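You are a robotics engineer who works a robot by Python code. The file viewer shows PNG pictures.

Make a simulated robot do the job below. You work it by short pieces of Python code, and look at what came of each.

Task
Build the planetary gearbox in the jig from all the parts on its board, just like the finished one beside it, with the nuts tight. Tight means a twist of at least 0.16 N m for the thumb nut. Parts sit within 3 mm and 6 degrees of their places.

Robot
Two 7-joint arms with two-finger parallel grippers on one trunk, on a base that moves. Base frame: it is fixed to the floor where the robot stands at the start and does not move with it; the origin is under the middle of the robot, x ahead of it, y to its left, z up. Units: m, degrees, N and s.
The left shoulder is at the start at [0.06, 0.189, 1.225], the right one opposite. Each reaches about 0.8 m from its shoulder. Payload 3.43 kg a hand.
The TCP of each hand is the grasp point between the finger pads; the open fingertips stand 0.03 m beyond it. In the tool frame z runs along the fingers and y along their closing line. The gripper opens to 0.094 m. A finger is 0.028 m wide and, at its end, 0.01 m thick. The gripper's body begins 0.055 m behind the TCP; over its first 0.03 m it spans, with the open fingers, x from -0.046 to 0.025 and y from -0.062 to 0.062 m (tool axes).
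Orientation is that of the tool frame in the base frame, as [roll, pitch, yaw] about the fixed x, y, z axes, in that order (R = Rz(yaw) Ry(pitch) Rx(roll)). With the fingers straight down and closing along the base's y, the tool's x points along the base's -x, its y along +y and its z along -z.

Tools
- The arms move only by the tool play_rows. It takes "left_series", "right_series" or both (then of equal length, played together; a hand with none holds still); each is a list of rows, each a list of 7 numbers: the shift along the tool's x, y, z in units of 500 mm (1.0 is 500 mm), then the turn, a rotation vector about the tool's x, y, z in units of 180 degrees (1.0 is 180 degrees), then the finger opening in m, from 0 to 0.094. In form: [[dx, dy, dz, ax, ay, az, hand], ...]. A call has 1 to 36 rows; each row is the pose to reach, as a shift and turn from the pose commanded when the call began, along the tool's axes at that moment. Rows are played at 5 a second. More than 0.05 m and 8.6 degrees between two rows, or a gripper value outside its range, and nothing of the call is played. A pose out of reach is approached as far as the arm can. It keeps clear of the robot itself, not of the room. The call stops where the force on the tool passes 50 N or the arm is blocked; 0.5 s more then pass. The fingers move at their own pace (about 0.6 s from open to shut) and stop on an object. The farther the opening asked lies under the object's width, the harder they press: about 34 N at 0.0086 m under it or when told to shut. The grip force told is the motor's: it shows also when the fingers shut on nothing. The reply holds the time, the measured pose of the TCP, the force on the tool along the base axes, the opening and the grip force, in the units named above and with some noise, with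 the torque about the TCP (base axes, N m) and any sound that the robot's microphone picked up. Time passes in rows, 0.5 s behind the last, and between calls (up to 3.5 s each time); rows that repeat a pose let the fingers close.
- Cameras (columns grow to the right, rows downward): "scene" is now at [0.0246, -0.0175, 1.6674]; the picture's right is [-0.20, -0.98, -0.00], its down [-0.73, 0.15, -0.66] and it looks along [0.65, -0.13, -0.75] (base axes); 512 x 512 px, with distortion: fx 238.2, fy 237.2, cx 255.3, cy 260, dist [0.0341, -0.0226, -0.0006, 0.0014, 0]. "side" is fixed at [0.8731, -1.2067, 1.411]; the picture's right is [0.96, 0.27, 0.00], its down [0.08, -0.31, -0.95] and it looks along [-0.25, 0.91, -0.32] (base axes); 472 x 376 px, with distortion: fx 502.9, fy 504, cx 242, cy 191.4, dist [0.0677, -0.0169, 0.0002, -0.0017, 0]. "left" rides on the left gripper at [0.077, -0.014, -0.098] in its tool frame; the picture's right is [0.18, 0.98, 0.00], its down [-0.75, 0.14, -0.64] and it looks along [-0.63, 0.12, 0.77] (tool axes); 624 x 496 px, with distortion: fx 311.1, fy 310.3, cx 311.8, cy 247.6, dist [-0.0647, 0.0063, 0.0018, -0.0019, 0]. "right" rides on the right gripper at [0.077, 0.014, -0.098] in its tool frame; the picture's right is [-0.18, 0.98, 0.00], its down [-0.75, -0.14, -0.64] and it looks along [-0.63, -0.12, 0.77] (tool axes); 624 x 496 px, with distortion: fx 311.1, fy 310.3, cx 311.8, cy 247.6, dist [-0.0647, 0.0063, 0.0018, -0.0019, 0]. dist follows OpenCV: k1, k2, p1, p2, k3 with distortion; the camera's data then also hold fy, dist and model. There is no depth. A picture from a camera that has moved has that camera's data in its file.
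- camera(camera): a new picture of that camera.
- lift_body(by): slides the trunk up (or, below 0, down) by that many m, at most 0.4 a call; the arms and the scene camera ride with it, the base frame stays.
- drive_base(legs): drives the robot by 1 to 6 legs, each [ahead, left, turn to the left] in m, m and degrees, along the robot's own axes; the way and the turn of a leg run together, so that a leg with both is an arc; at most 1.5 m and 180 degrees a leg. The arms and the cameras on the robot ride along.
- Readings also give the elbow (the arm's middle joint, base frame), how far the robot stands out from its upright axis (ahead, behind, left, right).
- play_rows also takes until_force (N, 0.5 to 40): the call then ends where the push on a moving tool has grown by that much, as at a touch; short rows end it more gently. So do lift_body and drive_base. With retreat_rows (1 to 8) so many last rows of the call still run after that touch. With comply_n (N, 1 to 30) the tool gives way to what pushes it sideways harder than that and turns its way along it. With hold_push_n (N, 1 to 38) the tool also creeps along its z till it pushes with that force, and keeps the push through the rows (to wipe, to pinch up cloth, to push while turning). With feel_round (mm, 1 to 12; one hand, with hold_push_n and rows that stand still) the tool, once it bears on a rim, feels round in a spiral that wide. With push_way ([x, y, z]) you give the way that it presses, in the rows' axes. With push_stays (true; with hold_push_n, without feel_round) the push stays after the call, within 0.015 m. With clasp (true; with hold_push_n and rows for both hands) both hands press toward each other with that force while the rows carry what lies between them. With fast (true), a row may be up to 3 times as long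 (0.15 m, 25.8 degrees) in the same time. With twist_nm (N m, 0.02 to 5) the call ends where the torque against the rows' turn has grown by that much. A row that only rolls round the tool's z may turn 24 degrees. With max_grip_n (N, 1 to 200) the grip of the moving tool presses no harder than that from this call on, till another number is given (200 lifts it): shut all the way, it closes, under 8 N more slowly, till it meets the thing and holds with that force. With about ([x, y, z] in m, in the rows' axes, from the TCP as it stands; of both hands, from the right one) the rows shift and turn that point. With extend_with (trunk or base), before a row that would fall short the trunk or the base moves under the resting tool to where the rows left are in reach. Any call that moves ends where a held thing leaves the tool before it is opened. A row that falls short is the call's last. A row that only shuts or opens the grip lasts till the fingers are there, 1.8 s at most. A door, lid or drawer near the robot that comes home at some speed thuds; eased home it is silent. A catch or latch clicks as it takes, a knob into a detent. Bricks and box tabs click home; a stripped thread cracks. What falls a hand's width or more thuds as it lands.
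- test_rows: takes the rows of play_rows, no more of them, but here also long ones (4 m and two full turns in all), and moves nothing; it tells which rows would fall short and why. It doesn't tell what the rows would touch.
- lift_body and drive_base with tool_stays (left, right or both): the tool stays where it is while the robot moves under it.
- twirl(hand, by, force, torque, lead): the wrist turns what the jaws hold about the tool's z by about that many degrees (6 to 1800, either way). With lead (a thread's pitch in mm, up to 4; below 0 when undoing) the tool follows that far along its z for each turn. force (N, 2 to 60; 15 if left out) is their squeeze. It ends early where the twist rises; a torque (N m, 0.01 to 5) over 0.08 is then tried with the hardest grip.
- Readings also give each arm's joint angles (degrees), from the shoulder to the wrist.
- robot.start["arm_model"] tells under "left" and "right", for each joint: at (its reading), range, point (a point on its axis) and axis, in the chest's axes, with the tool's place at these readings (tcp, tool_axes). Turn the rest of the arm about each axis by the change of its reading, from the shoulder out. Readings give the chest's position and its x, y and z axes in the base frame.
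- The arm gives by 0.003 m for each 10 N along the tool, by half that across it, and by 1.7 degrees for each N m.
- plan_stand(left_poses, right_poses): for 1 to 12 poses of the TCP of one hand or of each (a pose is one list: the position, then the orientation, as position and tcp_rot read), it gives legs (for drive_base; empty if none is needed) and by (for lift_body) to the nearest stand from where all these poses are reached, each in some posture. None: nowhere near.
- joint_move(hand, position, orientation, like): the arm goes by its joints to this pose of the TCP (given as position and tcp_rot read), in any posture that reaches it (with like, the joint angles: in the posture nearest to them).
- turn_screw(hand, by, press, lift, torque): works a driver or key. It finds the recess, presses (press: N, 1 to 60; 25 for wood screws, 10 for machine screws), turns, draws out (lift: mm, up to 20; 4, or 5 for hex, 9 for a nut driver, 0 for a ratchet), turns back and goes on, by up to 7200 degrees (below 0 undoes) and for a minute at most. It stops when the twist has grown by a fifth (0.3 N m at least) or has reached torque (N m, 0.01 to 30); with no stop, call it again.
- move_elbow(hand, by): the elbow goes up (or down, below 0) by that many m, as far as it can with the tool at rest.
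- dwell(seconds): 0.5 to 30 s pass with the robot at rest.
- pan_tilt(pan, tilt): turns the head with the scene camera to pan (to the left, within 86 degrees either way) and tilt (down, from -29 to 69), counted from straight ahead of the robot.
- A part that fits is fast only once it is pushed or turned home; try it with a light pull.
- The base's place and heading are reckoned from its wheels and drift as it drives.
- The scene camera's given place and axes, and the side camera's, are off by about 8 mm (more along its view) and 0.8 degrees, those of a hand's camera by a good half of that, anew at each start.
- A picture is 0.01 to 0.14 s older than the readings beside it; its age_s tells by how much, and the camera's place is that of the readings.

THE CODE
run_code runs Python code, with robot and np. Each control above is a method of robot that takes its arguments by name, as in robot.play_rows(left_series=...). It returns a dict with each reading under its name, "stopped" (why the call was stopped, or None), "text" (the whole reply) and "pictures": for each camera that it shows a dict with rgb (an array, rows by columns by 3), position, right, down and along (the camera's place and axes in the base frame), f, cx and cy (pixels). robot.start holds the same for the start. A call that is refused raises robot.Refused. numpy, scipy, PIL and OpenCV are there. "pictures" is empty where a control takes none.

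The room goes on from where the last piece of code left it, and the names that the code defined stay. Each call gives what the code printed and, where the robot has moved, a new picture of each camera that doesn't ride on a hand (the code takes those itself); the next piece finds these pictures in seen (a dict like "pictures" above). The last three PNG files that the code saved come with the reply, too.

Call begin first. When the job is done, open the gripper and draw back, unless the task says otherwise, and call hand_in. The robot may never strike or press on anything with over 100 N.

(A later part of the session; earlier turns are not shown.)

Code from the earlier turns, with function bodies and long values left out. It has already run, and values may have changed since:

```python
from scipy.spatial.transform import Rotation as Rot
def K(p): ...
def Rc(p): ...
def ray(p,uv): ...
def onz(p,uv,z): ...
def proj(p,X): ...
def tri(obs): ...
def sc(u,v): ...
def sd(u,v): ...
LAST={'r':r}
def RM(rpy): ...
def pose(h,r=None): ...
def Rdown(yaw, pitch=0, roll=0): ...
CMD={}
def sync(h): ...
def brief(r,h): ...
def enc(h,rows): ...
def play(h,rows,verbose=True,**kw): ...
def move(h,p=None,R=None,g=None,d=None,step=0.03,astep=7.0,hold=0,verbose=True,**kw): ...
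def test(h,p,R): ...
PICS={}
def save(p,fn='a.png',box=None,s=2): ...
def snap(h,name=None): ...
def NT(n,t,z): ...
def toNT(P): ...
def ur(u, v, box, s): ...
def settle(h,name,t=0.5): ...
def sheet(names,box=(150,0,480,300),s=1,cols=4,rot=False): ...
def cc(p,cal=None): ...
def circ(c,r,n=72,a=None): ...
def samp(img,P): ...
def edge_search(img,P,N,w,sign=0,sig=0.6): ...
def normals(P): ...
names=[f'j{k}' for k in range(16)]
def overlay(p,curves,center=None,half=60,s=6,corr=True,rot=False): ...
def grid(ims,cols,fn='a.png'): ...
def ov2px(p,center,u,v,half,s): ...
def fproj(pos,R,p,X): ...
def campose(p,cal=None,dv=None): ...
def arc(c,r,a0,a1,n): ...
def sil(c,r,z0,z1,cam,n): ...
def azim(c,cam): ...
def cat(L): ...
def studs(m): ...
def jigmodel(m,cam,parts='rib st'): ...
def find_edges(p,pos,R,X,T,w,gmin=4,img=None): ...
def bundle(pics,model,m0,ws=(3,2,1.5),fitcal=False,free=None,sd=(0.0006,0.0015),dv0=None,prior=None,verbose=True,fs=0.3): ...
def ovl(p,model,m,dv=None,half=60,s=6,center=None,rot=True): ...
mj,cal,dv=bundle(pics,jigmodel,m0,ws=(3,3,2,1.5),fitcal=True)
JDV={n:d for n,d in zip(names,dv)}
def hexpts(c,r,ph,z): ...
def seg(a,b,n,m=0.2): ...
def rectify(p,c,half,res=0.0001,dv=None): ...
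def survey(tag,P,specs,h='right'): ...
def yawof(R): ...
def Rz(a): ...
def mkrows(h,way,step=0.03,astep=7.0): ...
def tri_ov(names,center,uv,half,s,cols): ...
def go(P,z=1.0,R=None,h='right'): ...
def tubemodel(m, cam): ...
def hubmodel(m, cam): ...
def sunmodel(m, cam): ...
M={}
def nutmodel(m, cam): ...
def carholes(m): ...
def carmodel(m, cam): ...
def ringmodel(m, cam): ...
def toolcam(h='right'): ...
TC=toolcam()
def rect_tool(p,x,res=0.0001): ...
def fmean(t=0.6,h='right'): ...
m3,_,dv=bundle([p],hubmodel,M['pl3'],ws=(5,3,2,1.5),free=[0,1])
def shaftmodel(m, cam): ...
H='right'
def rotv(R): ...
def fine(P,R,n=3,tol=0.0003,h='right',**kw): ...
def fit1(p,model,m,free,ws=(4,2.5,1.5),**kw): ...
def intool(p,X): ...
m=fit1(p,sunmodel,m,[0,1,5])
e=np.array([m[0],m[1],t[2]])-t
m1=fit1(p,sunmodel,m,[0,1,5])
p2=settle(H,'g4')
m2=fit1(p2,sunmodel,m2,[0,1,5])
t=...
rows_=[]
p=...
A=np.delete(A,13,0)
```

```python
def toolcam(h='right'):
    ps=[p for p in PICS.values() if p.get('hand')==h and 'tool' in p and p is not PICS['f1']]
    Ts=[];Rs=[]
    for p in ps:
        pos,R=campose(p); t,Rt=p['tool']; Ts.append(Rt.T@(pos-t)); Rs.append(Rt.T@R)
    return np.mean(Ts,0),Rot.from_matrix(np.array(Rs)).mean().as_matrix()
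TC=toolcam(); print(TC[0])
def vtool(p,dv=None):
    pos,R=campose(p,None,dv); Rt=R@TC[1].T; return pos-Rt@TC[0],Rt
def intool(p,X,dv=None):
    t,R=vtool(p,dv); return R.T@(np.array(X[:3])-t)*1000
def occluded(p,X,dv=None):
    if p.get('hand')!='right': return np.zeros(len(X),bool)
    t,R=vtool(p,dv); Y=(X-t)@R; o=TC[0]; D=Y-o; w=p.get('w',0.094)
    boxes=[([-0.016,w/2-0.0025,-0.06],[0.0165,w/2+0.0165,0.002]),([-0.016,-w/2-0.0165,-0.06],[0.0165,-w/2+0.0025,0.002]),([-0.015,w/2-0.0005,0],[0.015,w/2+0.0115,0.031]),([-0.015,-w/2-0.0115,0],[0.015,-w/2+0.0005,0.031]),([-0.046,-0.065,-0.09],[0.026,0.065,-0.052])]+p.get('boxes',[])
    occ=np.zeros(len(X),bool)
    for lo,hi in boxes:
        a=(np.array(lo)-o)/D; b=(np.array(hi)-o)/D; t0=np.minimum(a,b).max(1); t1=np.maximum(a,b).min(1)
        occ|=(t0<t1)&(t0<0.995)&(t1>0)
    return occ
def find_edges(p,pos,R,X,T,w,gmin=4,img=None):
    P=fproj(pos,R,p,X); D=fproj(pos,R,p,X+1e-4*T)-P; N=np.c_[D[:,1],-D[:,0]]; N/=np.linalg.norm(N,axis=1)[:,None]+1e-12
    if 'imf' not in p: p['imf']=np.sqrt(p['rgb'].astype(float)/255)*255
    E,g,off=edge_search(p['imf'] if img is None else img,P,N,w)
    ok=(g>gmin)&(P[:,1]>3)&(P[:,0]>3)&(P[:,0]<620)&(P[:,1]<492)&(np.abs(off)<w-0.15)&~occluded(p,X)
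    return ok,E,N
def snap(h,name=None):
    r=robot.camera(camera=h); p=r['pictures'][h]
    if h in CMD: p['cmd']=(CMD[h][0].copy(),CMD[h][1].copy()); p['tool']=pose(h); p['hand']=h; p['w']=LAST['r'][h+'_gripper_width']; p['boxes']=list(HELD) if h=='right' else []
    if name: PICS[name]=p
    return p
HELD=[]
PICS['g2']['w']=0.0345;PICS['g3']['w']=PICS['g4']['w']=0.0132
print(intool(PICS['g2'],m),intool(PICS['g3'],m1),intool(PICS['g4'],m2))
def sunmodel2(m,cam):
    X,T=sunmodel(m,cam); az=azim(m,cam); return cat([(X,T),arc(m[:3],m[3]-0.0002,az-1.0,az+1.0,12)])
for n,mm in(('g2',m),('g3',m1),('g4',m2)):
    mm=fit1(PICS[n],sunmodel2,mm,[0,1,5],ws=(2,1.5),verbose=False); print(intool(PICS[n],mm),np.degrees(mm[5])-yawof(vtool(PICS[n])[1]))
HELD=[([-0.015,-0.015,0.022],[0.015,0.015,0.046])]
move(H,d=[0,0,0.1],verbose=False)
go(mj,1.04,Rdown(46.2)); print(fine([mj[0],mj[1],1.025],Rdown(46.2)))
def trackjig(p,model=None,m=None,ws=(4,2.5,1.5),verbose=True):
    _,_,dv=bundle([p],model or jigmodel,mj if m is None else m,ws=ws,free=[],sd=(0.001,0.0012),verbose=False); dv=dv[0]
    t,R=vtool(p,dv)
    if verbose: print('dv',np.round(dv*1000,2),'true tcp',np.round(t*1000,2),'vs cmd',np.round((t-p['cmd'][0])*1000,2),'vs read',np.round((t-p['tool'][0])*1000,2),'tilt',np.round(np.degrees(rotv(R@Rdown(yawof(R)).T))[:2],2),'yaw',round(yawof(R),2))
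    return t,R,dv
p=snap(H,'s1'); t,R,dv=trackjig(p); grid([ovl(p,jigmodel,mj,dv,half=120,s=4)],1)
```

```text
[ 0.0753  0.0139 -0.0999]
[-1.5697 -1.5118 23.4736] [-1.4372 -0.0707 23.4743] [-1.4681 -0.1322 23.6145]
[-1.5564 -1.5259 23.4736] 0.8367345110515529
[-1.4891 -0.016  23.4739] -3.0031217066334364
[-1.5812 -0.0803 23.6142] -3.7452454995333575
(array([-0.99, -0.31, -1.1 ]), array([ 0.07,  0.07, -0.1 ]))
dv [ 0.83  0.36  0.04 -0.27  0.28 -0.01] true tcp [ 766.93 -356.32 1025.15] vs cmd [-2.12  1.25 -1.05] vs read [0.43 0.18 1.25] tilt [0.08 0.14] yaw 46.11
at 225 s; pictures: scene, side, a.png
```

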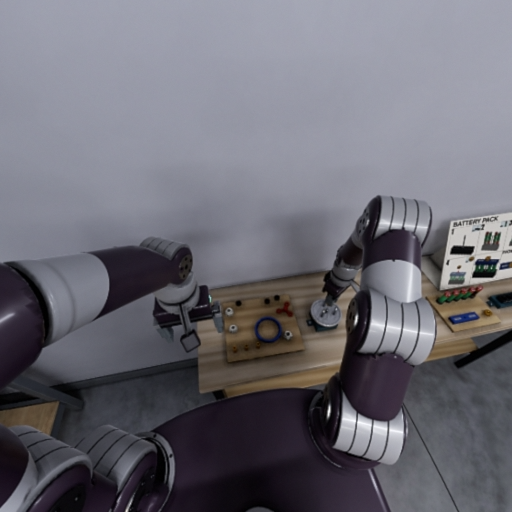

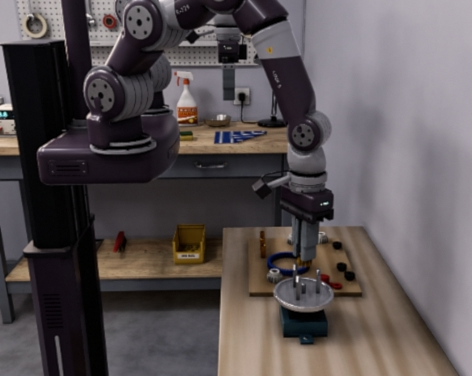

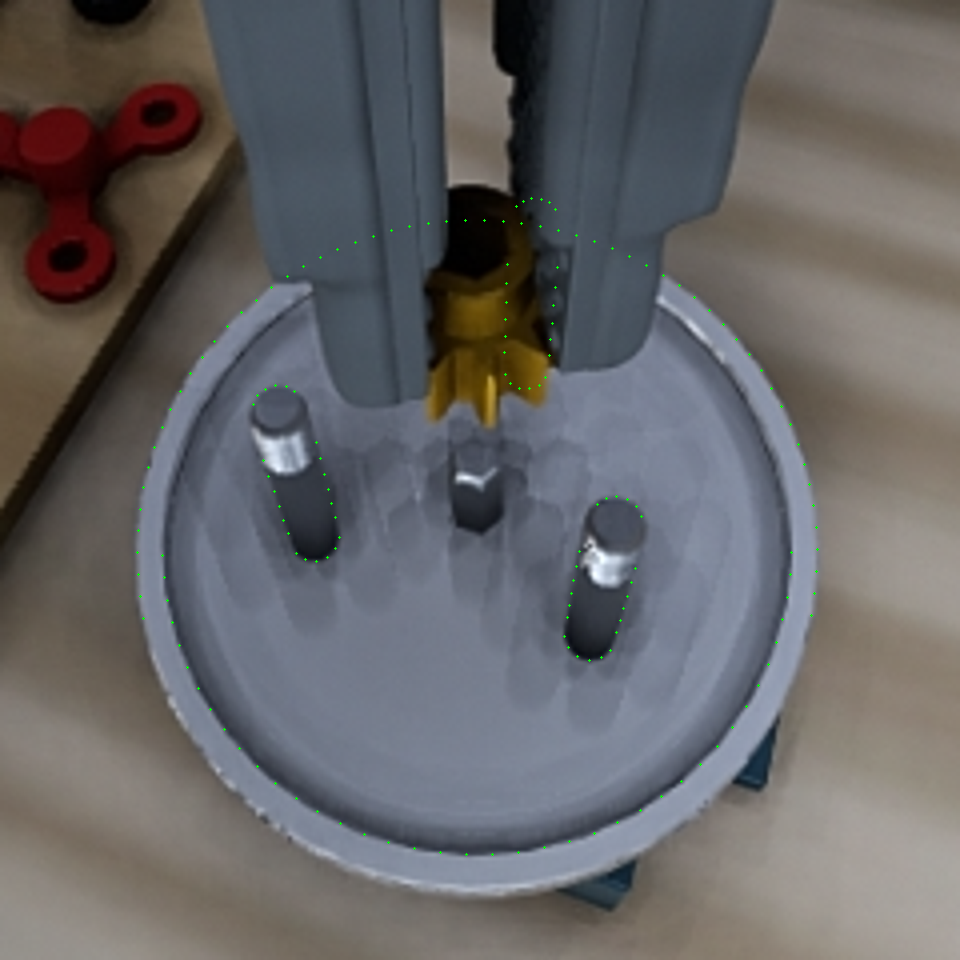

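```python
def fromtool(p,v,dv=None):
    t,R=vtool(p,dv); return t+R@np.array(v)/1000
def teethlines(c,ph,n,rt,z0,z1,cam,span=1.2):
    az=azim(c,cam); L=[]
    for k in range(n):
        a=ph+k*2*np.pi/n
        if abs((a-az+np.pi)%(2*np.pi)-np.pi)<span:
            z=np.linspace(z0,z1,6); L.append(np.c_[0*z+c[0]+rt*np.cos(a),0*z+c[1]+rt*np.sin(a),z])
    return np.vstack(L)
ims=[]
GAM=0.7
for n,v in(('g2',(-1.56,-1.52,23.47)),('g4',(-1.5,-0.05,23.5)),('s1',(-1.5,-0.05,23.5))):
    p=PICS[n]; c=fromtool(p,v); y=np.radians(yawof(vtool(p)[1])+0.5); cam=campose(p)[0]
    ims.append(overlay(p,[teethlines(c,y,12,0.0138,c[2]-0.021,c[2]-0.012,cam),sunmodel2([*c,0.00806,0.005,y],cam)[0]],half=35,s=7,rot=True))
GAM=1
grid(ims,3)
```

```text
at 225 s; pictures: a.png
```

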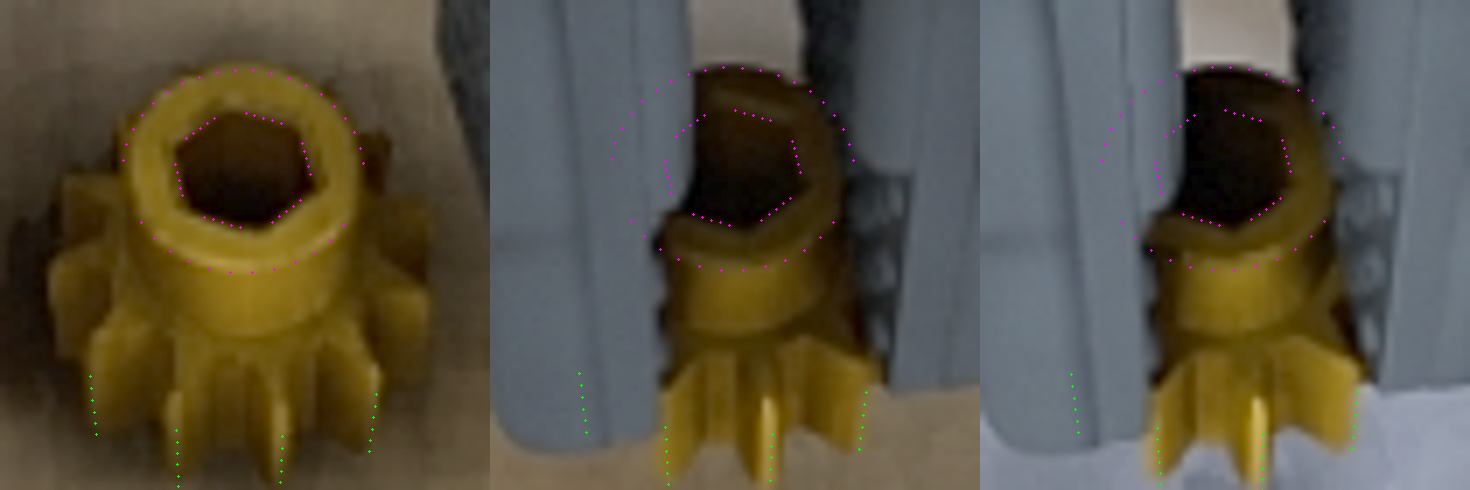

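```python
def vservo(target,Rdes,off,n=6,tol=0.00025,model=None,m=None,name=None,ztol=0.001,atol=0.3):
    # brings the tool point off (mm, tool axes) to target
    for i in range(n+1):
        p=settle(H,name); t,R,dv=trackjig(p,model,m,verbose=False)
        e=np.array(target)-(t+R@np.array(off)/1000); er=rotv(Rdes@R.T)
        print('err mm',np.round(e*1000,2),'deg',np.round(np.degrees(er),2),'dv',np.round(dv[:3]*1000,1))
        if (np.linalg.norm(e[:2])<tol and abs(e[2])<ztol and np.degrees(np.linalg.norm(er))<atol) or i==n: break
        if np.degrees(np.linalg.norm(er))<atol*0.7: er=er*0
        Q=Rot.from_rotvec(er).as_matrix(); d=np.array(target)-(t+Q@R@np.array(off)/1000)
        r=move(H,CMD[H][0]+d,Q@CMD[H][1],step=0.006,verbose=False,until_force=4 if np.linalg.norm(d)>0.004 else None) if np.linalg.norm(d)>0.004 else move(H,CMD[H][0]+d,Q@CMD[H][1],verbose=False)
        if r['stopped']: break
    return p,t,R,dv
OFF=(-1.5,-0.05,45.5)
p,t,R,dv=vservo([mj[0],mj[1],0.9405+0.003],Rdown(45.5),OFF,name='s2')
grid([ovl(p,jigmodel,mj,dv,half=130,s=4)],1)
```

```text
err mm [ -0.39  -1.   -36.16] deg [-0.08 -0.14 -0.61] dv [0.8 0.4 0.1]
err mm [0.37 1.23 0.7 ] deg [-0.08 -0.21 -0.08] dv [-1.1 -0.7  0.3]
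err mm [ 0.19 -0.23 -0.14] deg [-0.13  0.19  0.43] dv [-0.3 -0.1 -1.1]
err mm [0.   0.41 0.01] deg [ 0.32  0.33 -0.11] dv [-1.1 -0.4 -0.2]
err mm [ 0.07 -1.18  0.1 ] deg [-0.19 -0.44 -0.11] dv [-0.6 -0.4 -1.3]
err mm [-0.4   0.42  0.37] deg [ 0.27  0.13 -0.08] dv [ 0.  -0.2 -0.2]
err mm [-0.49 -0.21 -0.4 ] deg [-0.25 -0.03 -0.03] dv [-0.2 -0.2  0.8]
at 233 s; pictures: scene, side, a.png
```

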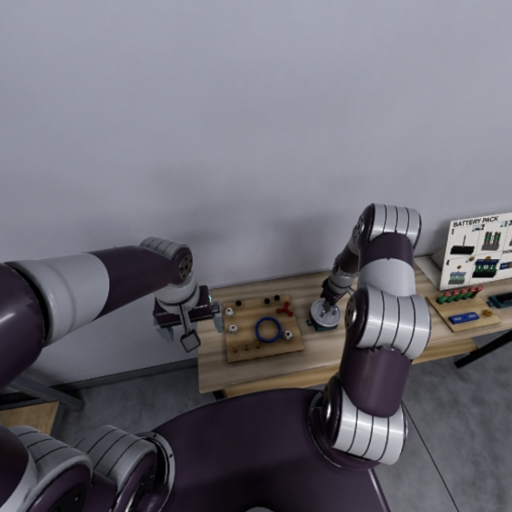

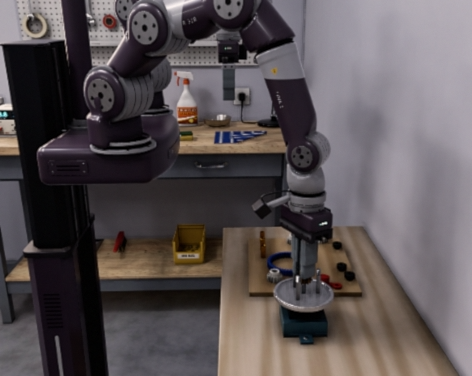

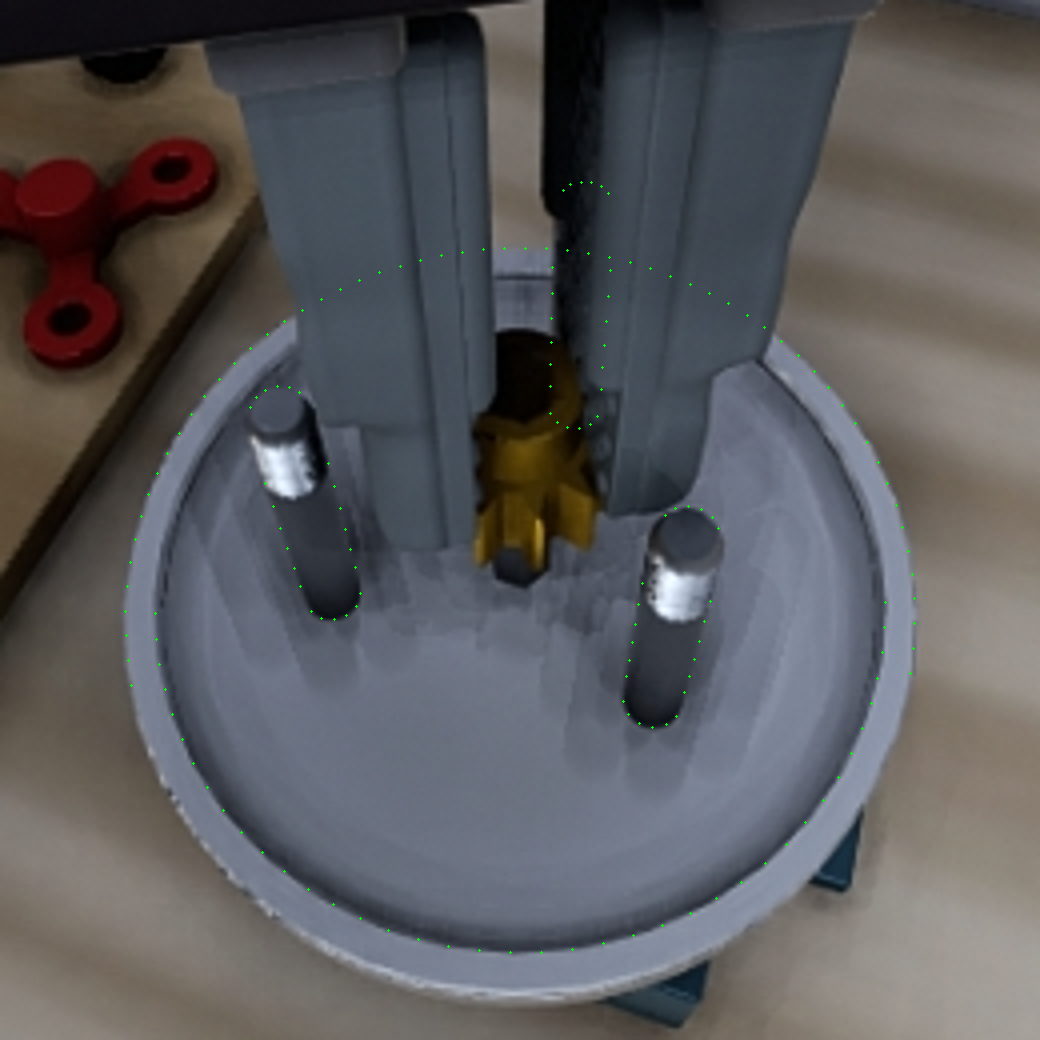

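```python
move(H,d=[-0.00025,-0.0001,-0.001],verbose=False)
r=move(H,d=[0,0,-0.014],step=0.002,until_force=5)
p=settle(H,'s3'); print(LAST['r']['right_mean force']); t,R,dv=trackjig(p); print((t+R@np.array(OFF)/1000-[mj[0],mj[1],mj[9]])*1000)
grid([ovl(p,jigmodel,mj,dv,half=130,s=4)],1)
```

```text
t234.9 pos [ 0.7663 -0.3575  0.9734] rot [179.8, 0.1, -134.3] F [-0.3, -0.7, -0.1] T [-0.07, 0.02, 0.0] w 0.0132 ff 19.8 | right joints allow a turn about the tool's z of: [220.0, -110.0]
[-0.14, -1.4, 0.11]
dv [ 0.55 -0.23 -0.3  -0.49  0.32 -0.13] true tcp [ 766.6  -357.04  973.91] vs cmd [-1.91  1.05 -2.18] vs read [0.3  0.46 0.51] tilt [0.17 0.03] yaw 45.65
[0.1725 0.3224 7.8956]
at 235 s; pictures: scene, side, a.png
```

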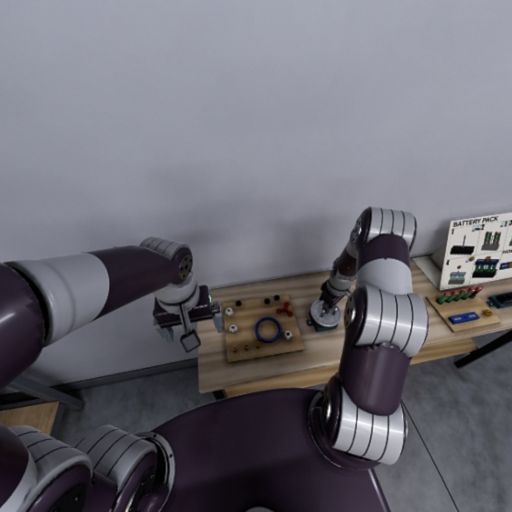

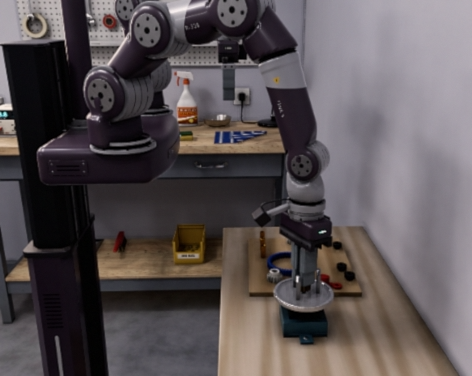

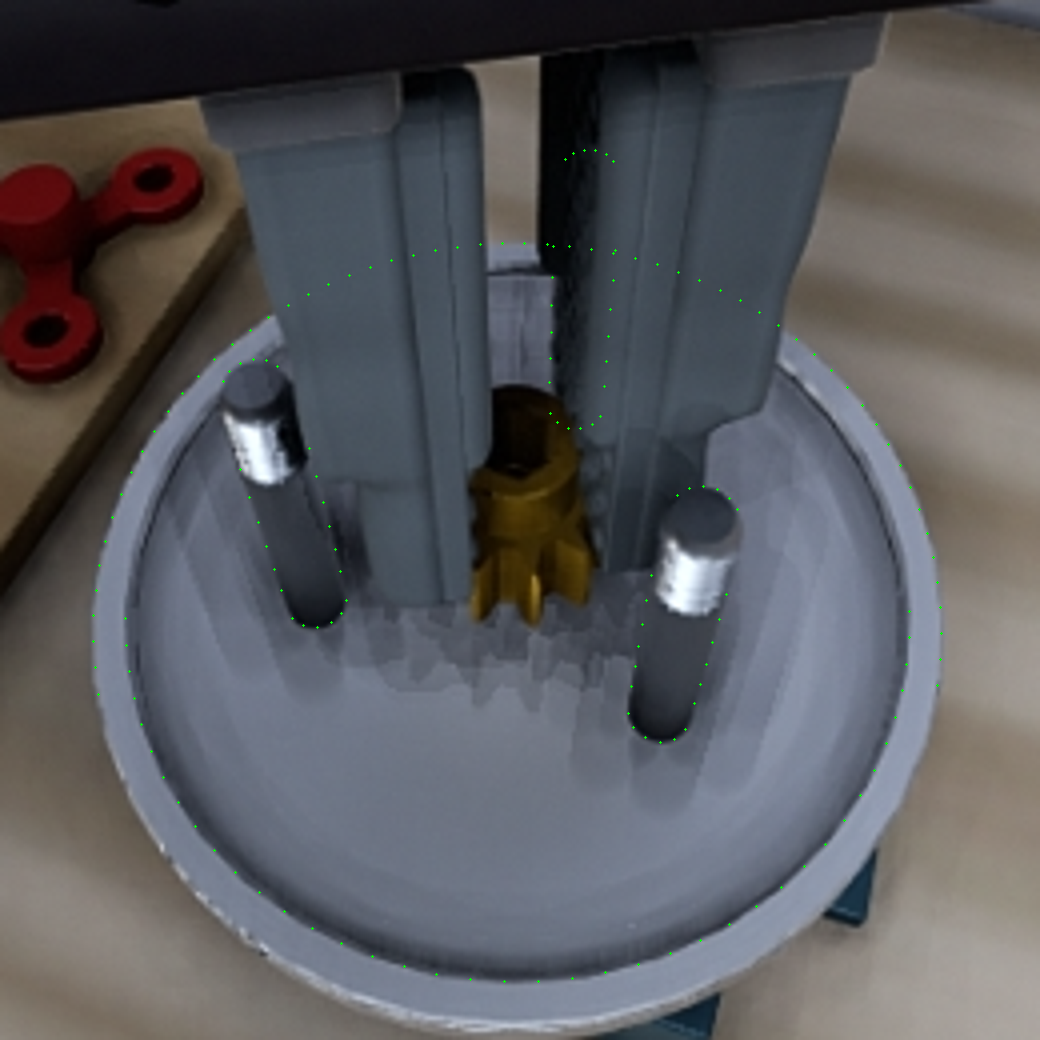

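```python
r=move(H,d=[0,0,-0.0015],step=0.002,until_force=4,verbose=False)
r=move(H,g=0.020,hold=3); HELD=[]
p=settle(H,'s4')
r=move(H,d=[0,0,0.05],step=0.008)
move(H,g=0.06,hold=2,verbose=False)
p2=settle(H,'s5'); t,R,dv=trackjig(p2)
ms=np.array([mj[0],mj[1],mj[9]+0.022,0.00806,0.005,np.radians(-14)])
grid([overlay(p,[],center=[mj[0],mj[1],0.935],half=60,s=6,rot=True),ovl(p2,sunmodel2,ms,dv,half=60,s=6)],2)
```

```text
t237.1 pos [ 0.767  -0.3571  0.9724] rot [179.7, 0.1, -134.3] F [-0.3, 0.3, 0.9] T [0.0, 0.03, -0.02] w 0.0198 ff 0.0 | right joints allow a turn about the tool's z of: [220.0, -110.0]
t239.4 pos [ 0.7661 -0.3587  1.024 ] rot [179.8, 0.1, -134.3] F [0.1, 0.0, -0.3] T [-0.02, 0.02, 0.02] w 0.0198 ff 0.1 | right joints allow a turn about the tool's z of: [220.0, -110.0]
dv [-0.4  -0.87 -0.63 -0.09  0.7   0.11] true tcp [ 766.18 -357.55 1023.54] vs cmd [-2.33  0.54 -1.05] vs read [-0.22  0.75 -0.16] tilt [0.23 0.11] yaw 45.64
at 241 s; pictures: scene, side, a.png
```

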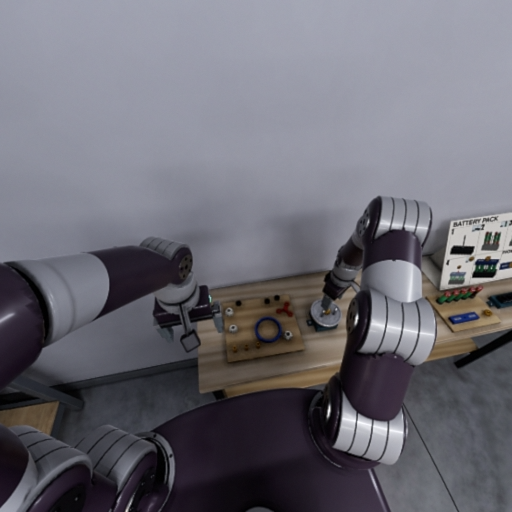

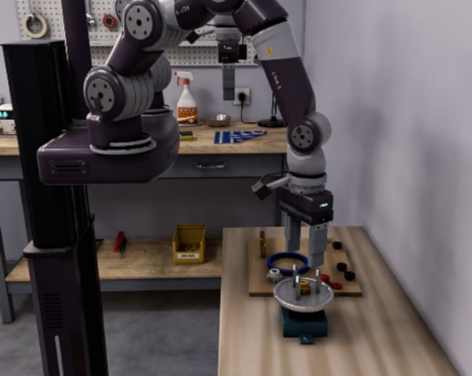

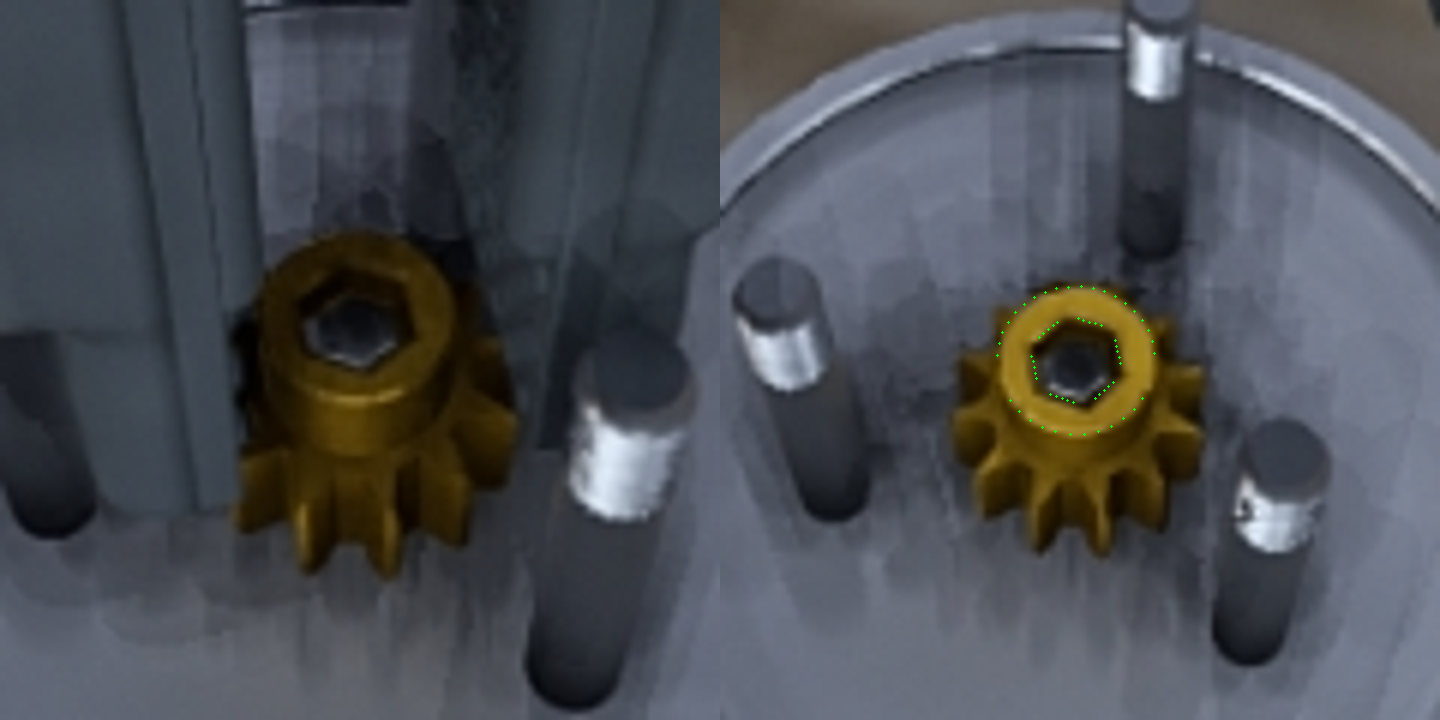

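```python
ZB=0.8632
def approach(key,model,free,yaw,top,depth,gopen,half=60,hover=0.014,m0=None):
    m=np.array(M[key] if m0 is None else m0,float)
    c=CMD[H][0]
    if c[2]<1.02 and np.linalg.norm(c[:2]-mj[:2])<0.12: move(H,[c[0],c[1],1.03],verbose=False)
    zt=max(CMD[H][0][2],0.98); move(H,[m[0],m[1],zt],Rdown(yaw),g=gopen,verbose=False,astep=8)
    move(H,[m[0],m[1],top+0.03+hover],Rdown(yaw),step=0.02,verbose=False)
    p=settle(H,key+'_h'); m1=fit1(p,model,m,free,ws=(5,3,1.5),verbose=False)
    pos,R=campose(p); X,T=model(m1,pos); ok,E,N=find_edges(p,pos,R,X,T,1.5)
    good=np.mean(np.abs(((fproj(pos,R,p,X)-E)*N).sum(1))[ok]<0.6)*ok.sum()/max(1,(~occluded(p,X)).sum())
    v=intool(p,m1); print(key,'shift',np.round((m1-m)[:2]*1000,1),'in tool',np.round(v,1),'good',round(good,2))
    im1=ovl(p,model,m1,half=half,s=6)
    if np.linalg.norm((m1-m)[:2])>0.004 or good<0.6:
        grid([im1],1); print('NOT GOING DOWN'); return None
    t,R=vtool(p); d=np.array([m1[0]-t[0],m1[1]-t[1],0]); move(H,d=d,verbose=False)
    r=move(H,d=[0,0,-(hover+depth)],step=0.005,until_force=3,verbose=False)
    p=settle(H,key+'_d'); m2=fit1(p,model,m1,free,ws=(4,2.5,1.5),verbose=False); print('down: in tool',np.round(intool(p,m2),2),p['tool'][0],LAST['r']['right_mean force'])
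    grid([im1,ovl(p,model,m2,half=half,s=6)],2)
    return p,m2
for k in('sl1','sl2','sl3'): M[k][2:]=[ZB+0.030,0.00628,0.00435,ZB]
res=approach('sl3',tubemodel,[0,1],16.2,ZB+0.030,0.013,0.028)
```

```text
sl3 shift [ 0.1 -1.1] in tool [-2.9 -2.2 43.5] good 0.68
down: in tool [ 0.72 -0.   15.52] [ 0.6343 -0.1112  0.9081] [-0.04, -0.02, -0.49]
at 249 s; pictures: scene, side, a.png
```

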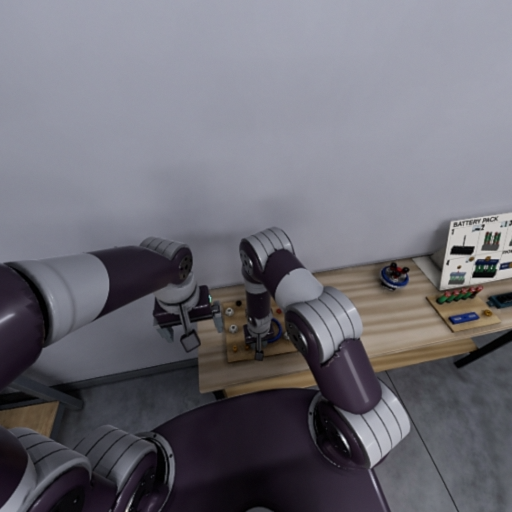

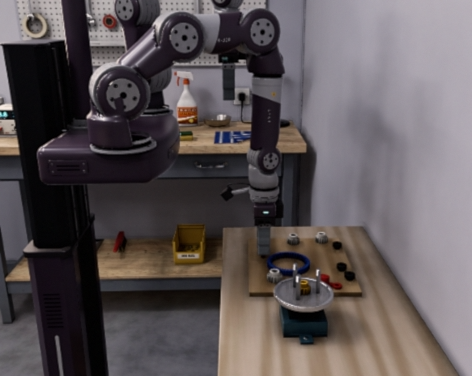

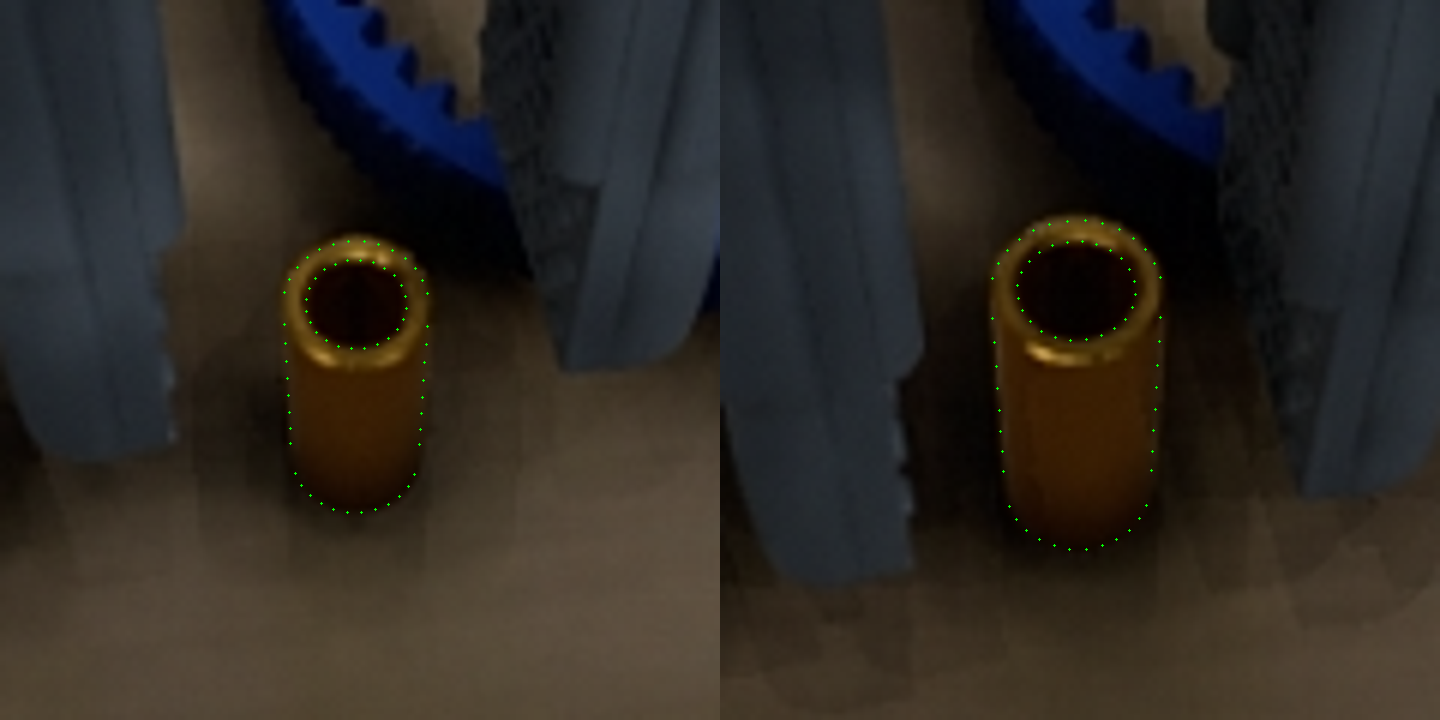

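```python
def grab(res,model,free,gpre,force=20,lift=0.03,half=60,zt=None):
    p,m=res; v=intool(p,m)
    if abs(v[1])>0.7 or abs(v[0])>2.5:
        t,R=vtool(p); move(H,d=[m[0]-t[0],m[1]-t[1],0],verbose=False)
        p=settle(H); m=fit1(p,model,m,free,ws=(3,2,1.5),verbose=False); v=intool(p,m)
    print('before',np.round(v,2)); ph=yawof(vtool(p)[1])
    move(H,g=gpre,hold=1,verbose=False)
    r=move(H,g=0.0,hold=3,max_grip_n=force)
    r=move(H,d=[0,0,lift],step=0.006,verbose=False)
    p2=settle(H); print('w',p2['w'],LAST['r']['right_mean force'])
    return p,m,p2,v
def tubeheld(c): return np.array([*c,0.00628,0.00435,c[2]-0.030])
p,m,p2,v=grab(res,tubemodel,[0,1],0.018,force=15)
v[1]=0
m2=tubeheld(fromtool(p2,v)); m3=fit1(p2,tubemodel,m2,[0,1],ws=(2.5,1.5),verbose=False); print(intool(p2,m3))
GAM=0.7; grid([ovl(p2,tubemodel,m2,half=50,s=7),ovl(p2,tubemodel,m3,half=50,s=7)],2); GAM=1
```

```text
before [ 0.72 -0.   15.52]
t251.4 pos [ 0.6343 -0.1108  0.9084] rot [179.9, 0.0, -163.7] F [0.2, 0.6, 0.0] T [-0.02, -0.03, 0.02] w 0.0123 ff 12.7 | right joints allow a turn about the tool's z of: [310.0, -350.0]
Traceback (most recent call last):
  File "code42", line 14, in <module>
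    p,m,p2,v=grab(res,tubemodel,[0,1],0.018,force=15)
             ~~~~^^^^^^^^^^^^^^^^^^^^^^^^^^^^^^^^^^^^
  File "code42", line 11, in grab
    p2=settle(H); print('w',p2['w'],LAST['r']['right_mean force'])
TypeError: settle() missing 1 required positional argument: 'name'
at 253 s; pictures: scene, side
```

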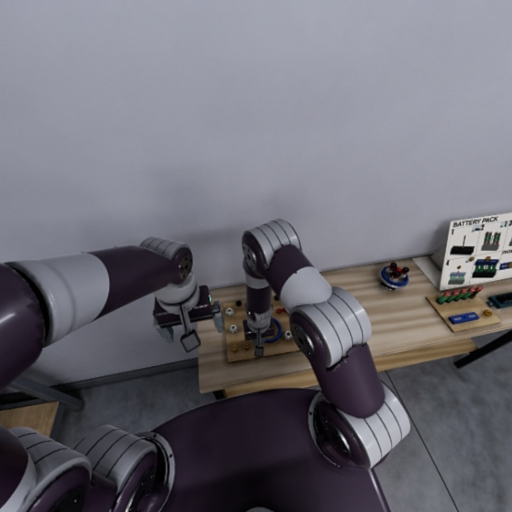

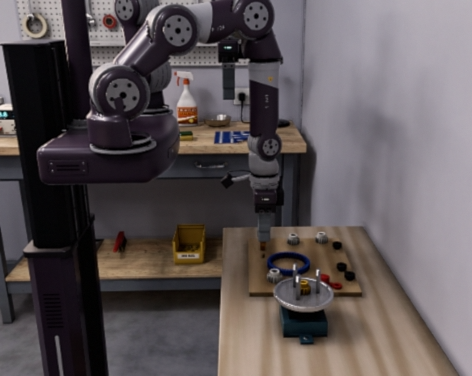

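```python
def settle(h,name=None,t=0.5):
    LAST['r']=robot.dwell(seconds=t); return snap(h,name)
def tubeheld(c): return np.array([*c,0.00628,0.00435,c[2]-0.030])
p2=settle(H); v=np.array([0.72,0,15.52]); print(p2['w'],LAST['r']['right_finger_force'])
m2=tubeheld(fromtool(p2,v)); m3=fit1(p2,tubemodel,m2,[0,1],ws=(2.5,1.5),verbose=False); print(intool(p2,m3))
GAM=0.7; grid([ovl(p2,tubemodel,m2,half=50,s=7),ovl(p2,tubemodel,m3,half=50,s=7)],2); GAM=1
```

```text
0.0123 13.3
[ 0.3126  0.0419 15.5203]
at 253 s; pictures: scene, side, a.png
```

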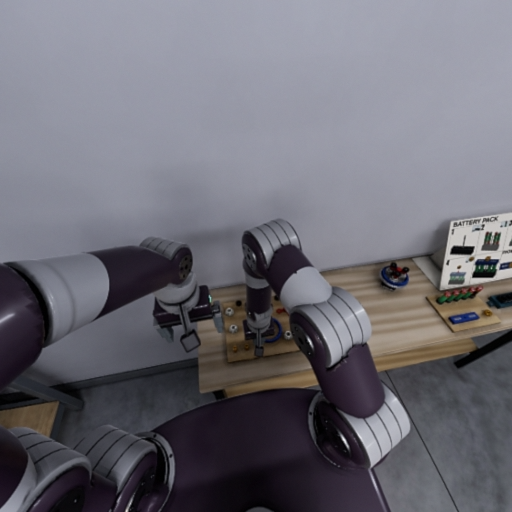

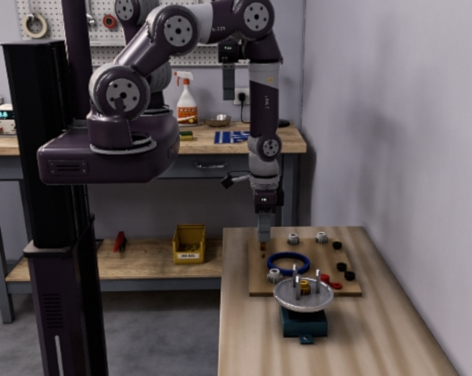

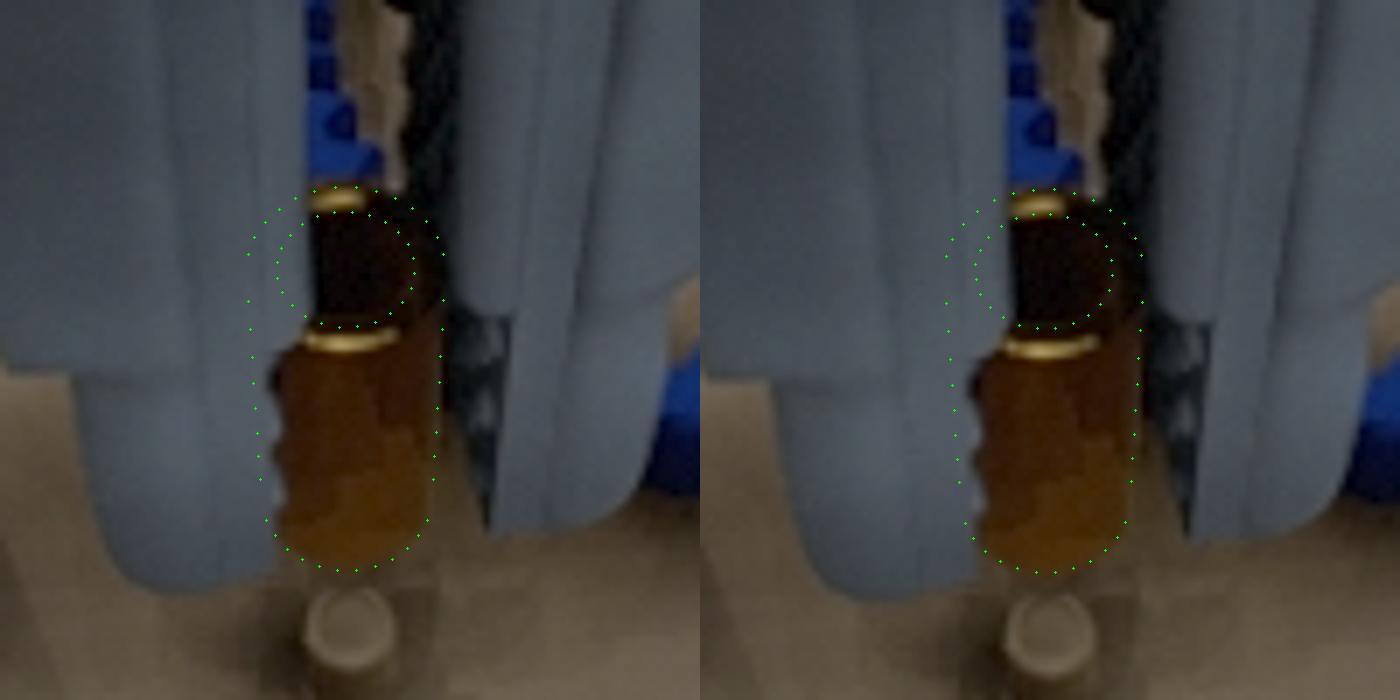

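```python
def vservo(target,Rdes,off,n=5,tol=0.00035,model=None,m=None,name=None,ztol=0.001,atol=0.45):
    k=0
    for i in range(n+1):
        p=settle(H,name); t,R,dv=trackjig(p,model,m,verbose=False)
        e=np.array(target)-(t+R@np.array(off)/1000); er=rotv(Rdes@R.T)
        print('err mm',np.round(e*1000,2),'deg',np.round(np.degrees(er),2),'dv',np.round(dv[:3]*1000,1))
        if (np.linalg.norm(e[:2])<tol and abs(e[2])<ztol and np.degrees(np.linalg.norm(er))<atol) or i==n: break
        gain=1.0 if np.linalg.norm(e)>0.0015 else 0.7
        er=er*(1.0 if np.degrees(np.linalg.norm(er))>0.7 else 0.5)
        Q=Rot.from_rotvec(er).as_matrix(); d=gain*e+(R-Q@R)@np.array(off)/1000
        kw=dict(step=0.005,until_force=4) if np.linalg.norm(d)>0.003 else {}
        r=move(H,CMD[H][0]+d,Q@CMD[H][1],verbose=False,**kw)
        if r['stopped']: break
    return p,t,R,dv
def carry(target,yaw,off,above=0.015,ztravel=1.045):
    sync(H); c=CMD[H][0]
    if c[2]<ztravel: move(H,[c[0],c[1],ztravel],verbose=False)
    R=Rdown(yaw); P=np.array(target)-R@np.array(off)/1000+[0,0,above]
    move(H,[P[0],P[1],max(ztravel,P[2])],R,verbose=False,astep=8)
    move(H,P,R,step=0.015,verbose=False)
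ST=studs(mj); print(ST)
HELD=[([-0.008,-0.008,0.014],[0.008,0.008,0.046])]
OFF=(0.35,0,45.5); tgt=ST[0]+[0,0,0.003]
carry(tgt,16.2,OFF)
p,t,R,dv=vservo(tgt,Rdown(16.2),OFF,name='a1')
m3=fit1(p,tubemodel,tubeheld(fromtool(p,(0.35,0,15.5))),[0,1],ws=(2.5,1.5),verbose=False) 
grid([ovl(p,jigmodel,mj,dv,half=130,s=4)],1)
```

```text
[array([ 0.7934, -0.3486,  0.9702]), array([ 0.748 , -0.3375,  0.9702]), array([ 0.761 , -0.3824,  0.9702])]
err mm [  0.73   0.84 -16.4 ] deg [-0.01 -0.04 -0.01] dv [ 1.1 -0.4  0.8]
err mm [-0.22 -0.2   0.27] deg [-0.09 -0.08  0.02] dv [-0.4  1.1  0.9]
at 261 s; pictures: scene, side, a.png
```

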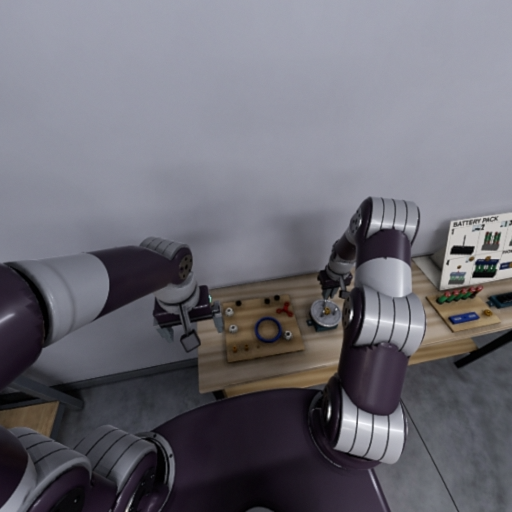

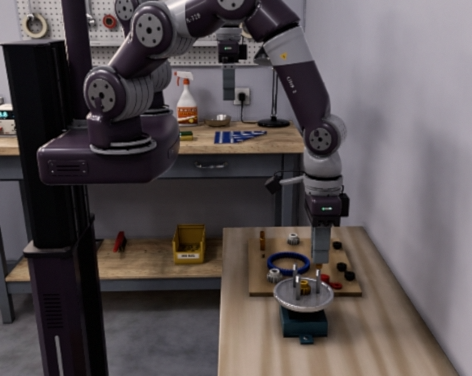

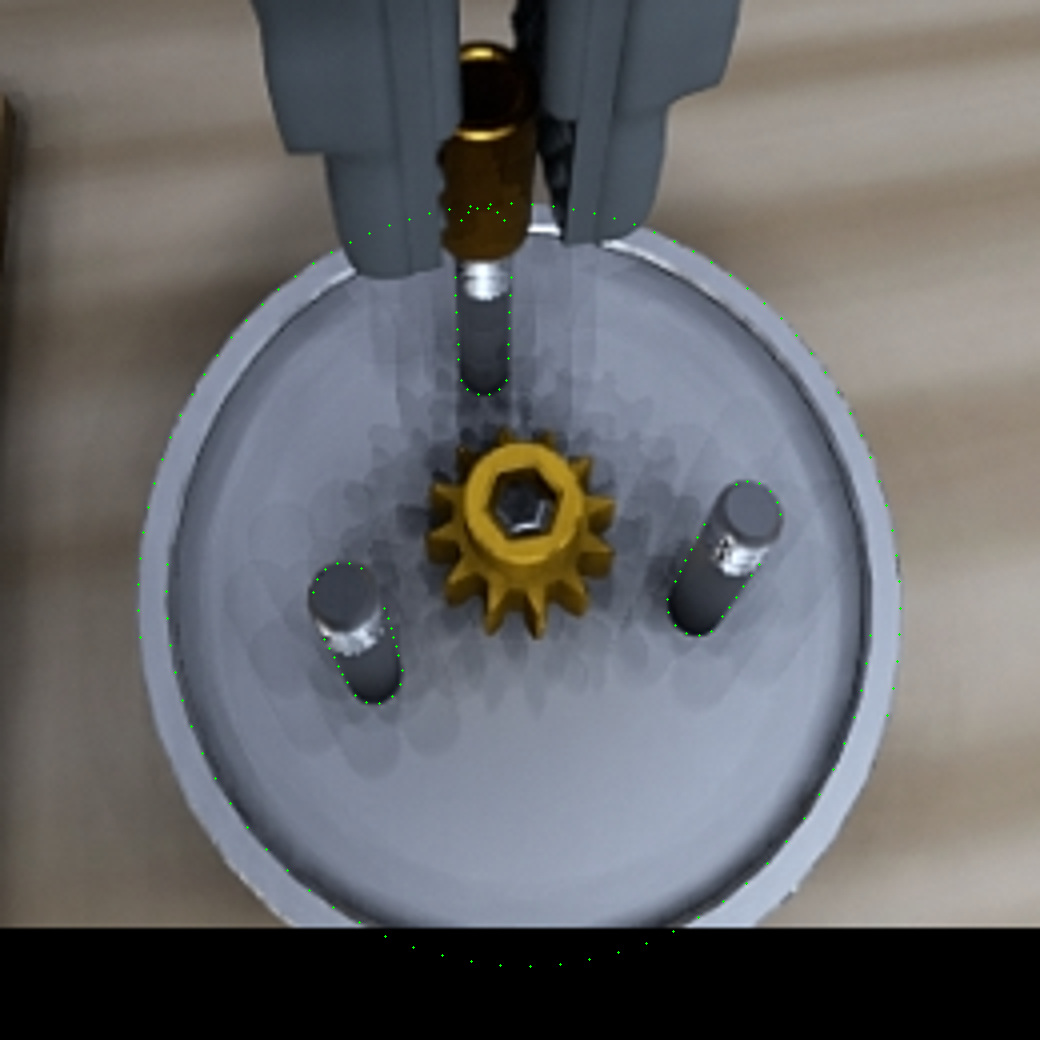

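```python
def where(off,ref,name=None,model=None,m=None):
    p=settle(H,name); t,R,dv=trackjig(p,model,m,verbose=False); e=(t+R@np.array(off)/1000-np.array(ref))*1000
    print('part vs seat mm',np.round(e,2),'F',LAST['r']['right_mean force'],'T',LAST['r']['right_wrist_torque'],'w',p['w'],'yaw',round(yawof(R),2)); return p,dv,e
def seatpt(k,h=0): return np.array([ST[k][0],ST[k][1],mj[9]+h])
r=move(H,d=[0,0,-0.018],step=0.002,until_force=4)
p,dv,e=where(OFF,seatpt(0))
if not r['stopped']:
    r=move(H,d=[0,0,-(e[2]-1)/1000],step=0.003,until_force=5)
    p,dv,e=where(OFF,seatpt(0))
grid([ovl(p,jigmodel,mj,dv,half=130,s=4)],1)
```

```text
t263.1 pos [ 0.7932 -0.3505  1.0009] rot [179.9, -0.1, -163.8] F [0.5, 1.4, -0.8] T [0.05, -0.01, 0.03] w 0.0123 ff 12.1 STOPPED: stopped in row 9 (right hand): the force on the tool changed by as much as was asked; the commanded pose now lies on the row's line, as far along as the tool got | right joints allow a turn about the tool's z of: [190.0, -140.0] ; stopped in row 9 (right hand): the force on the tool changed by as much as was asked; the commanded pose now lies on the row's line, as far along as the tool got
part vs seat mm [ 0.1  -0.61 36.28] F [-0.64, 1.09, -0.32] T [0.04, 0.06, 0.0] w 0.0123 yaw 16.2
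at 264 s; pictures: scene, side, a.png
```

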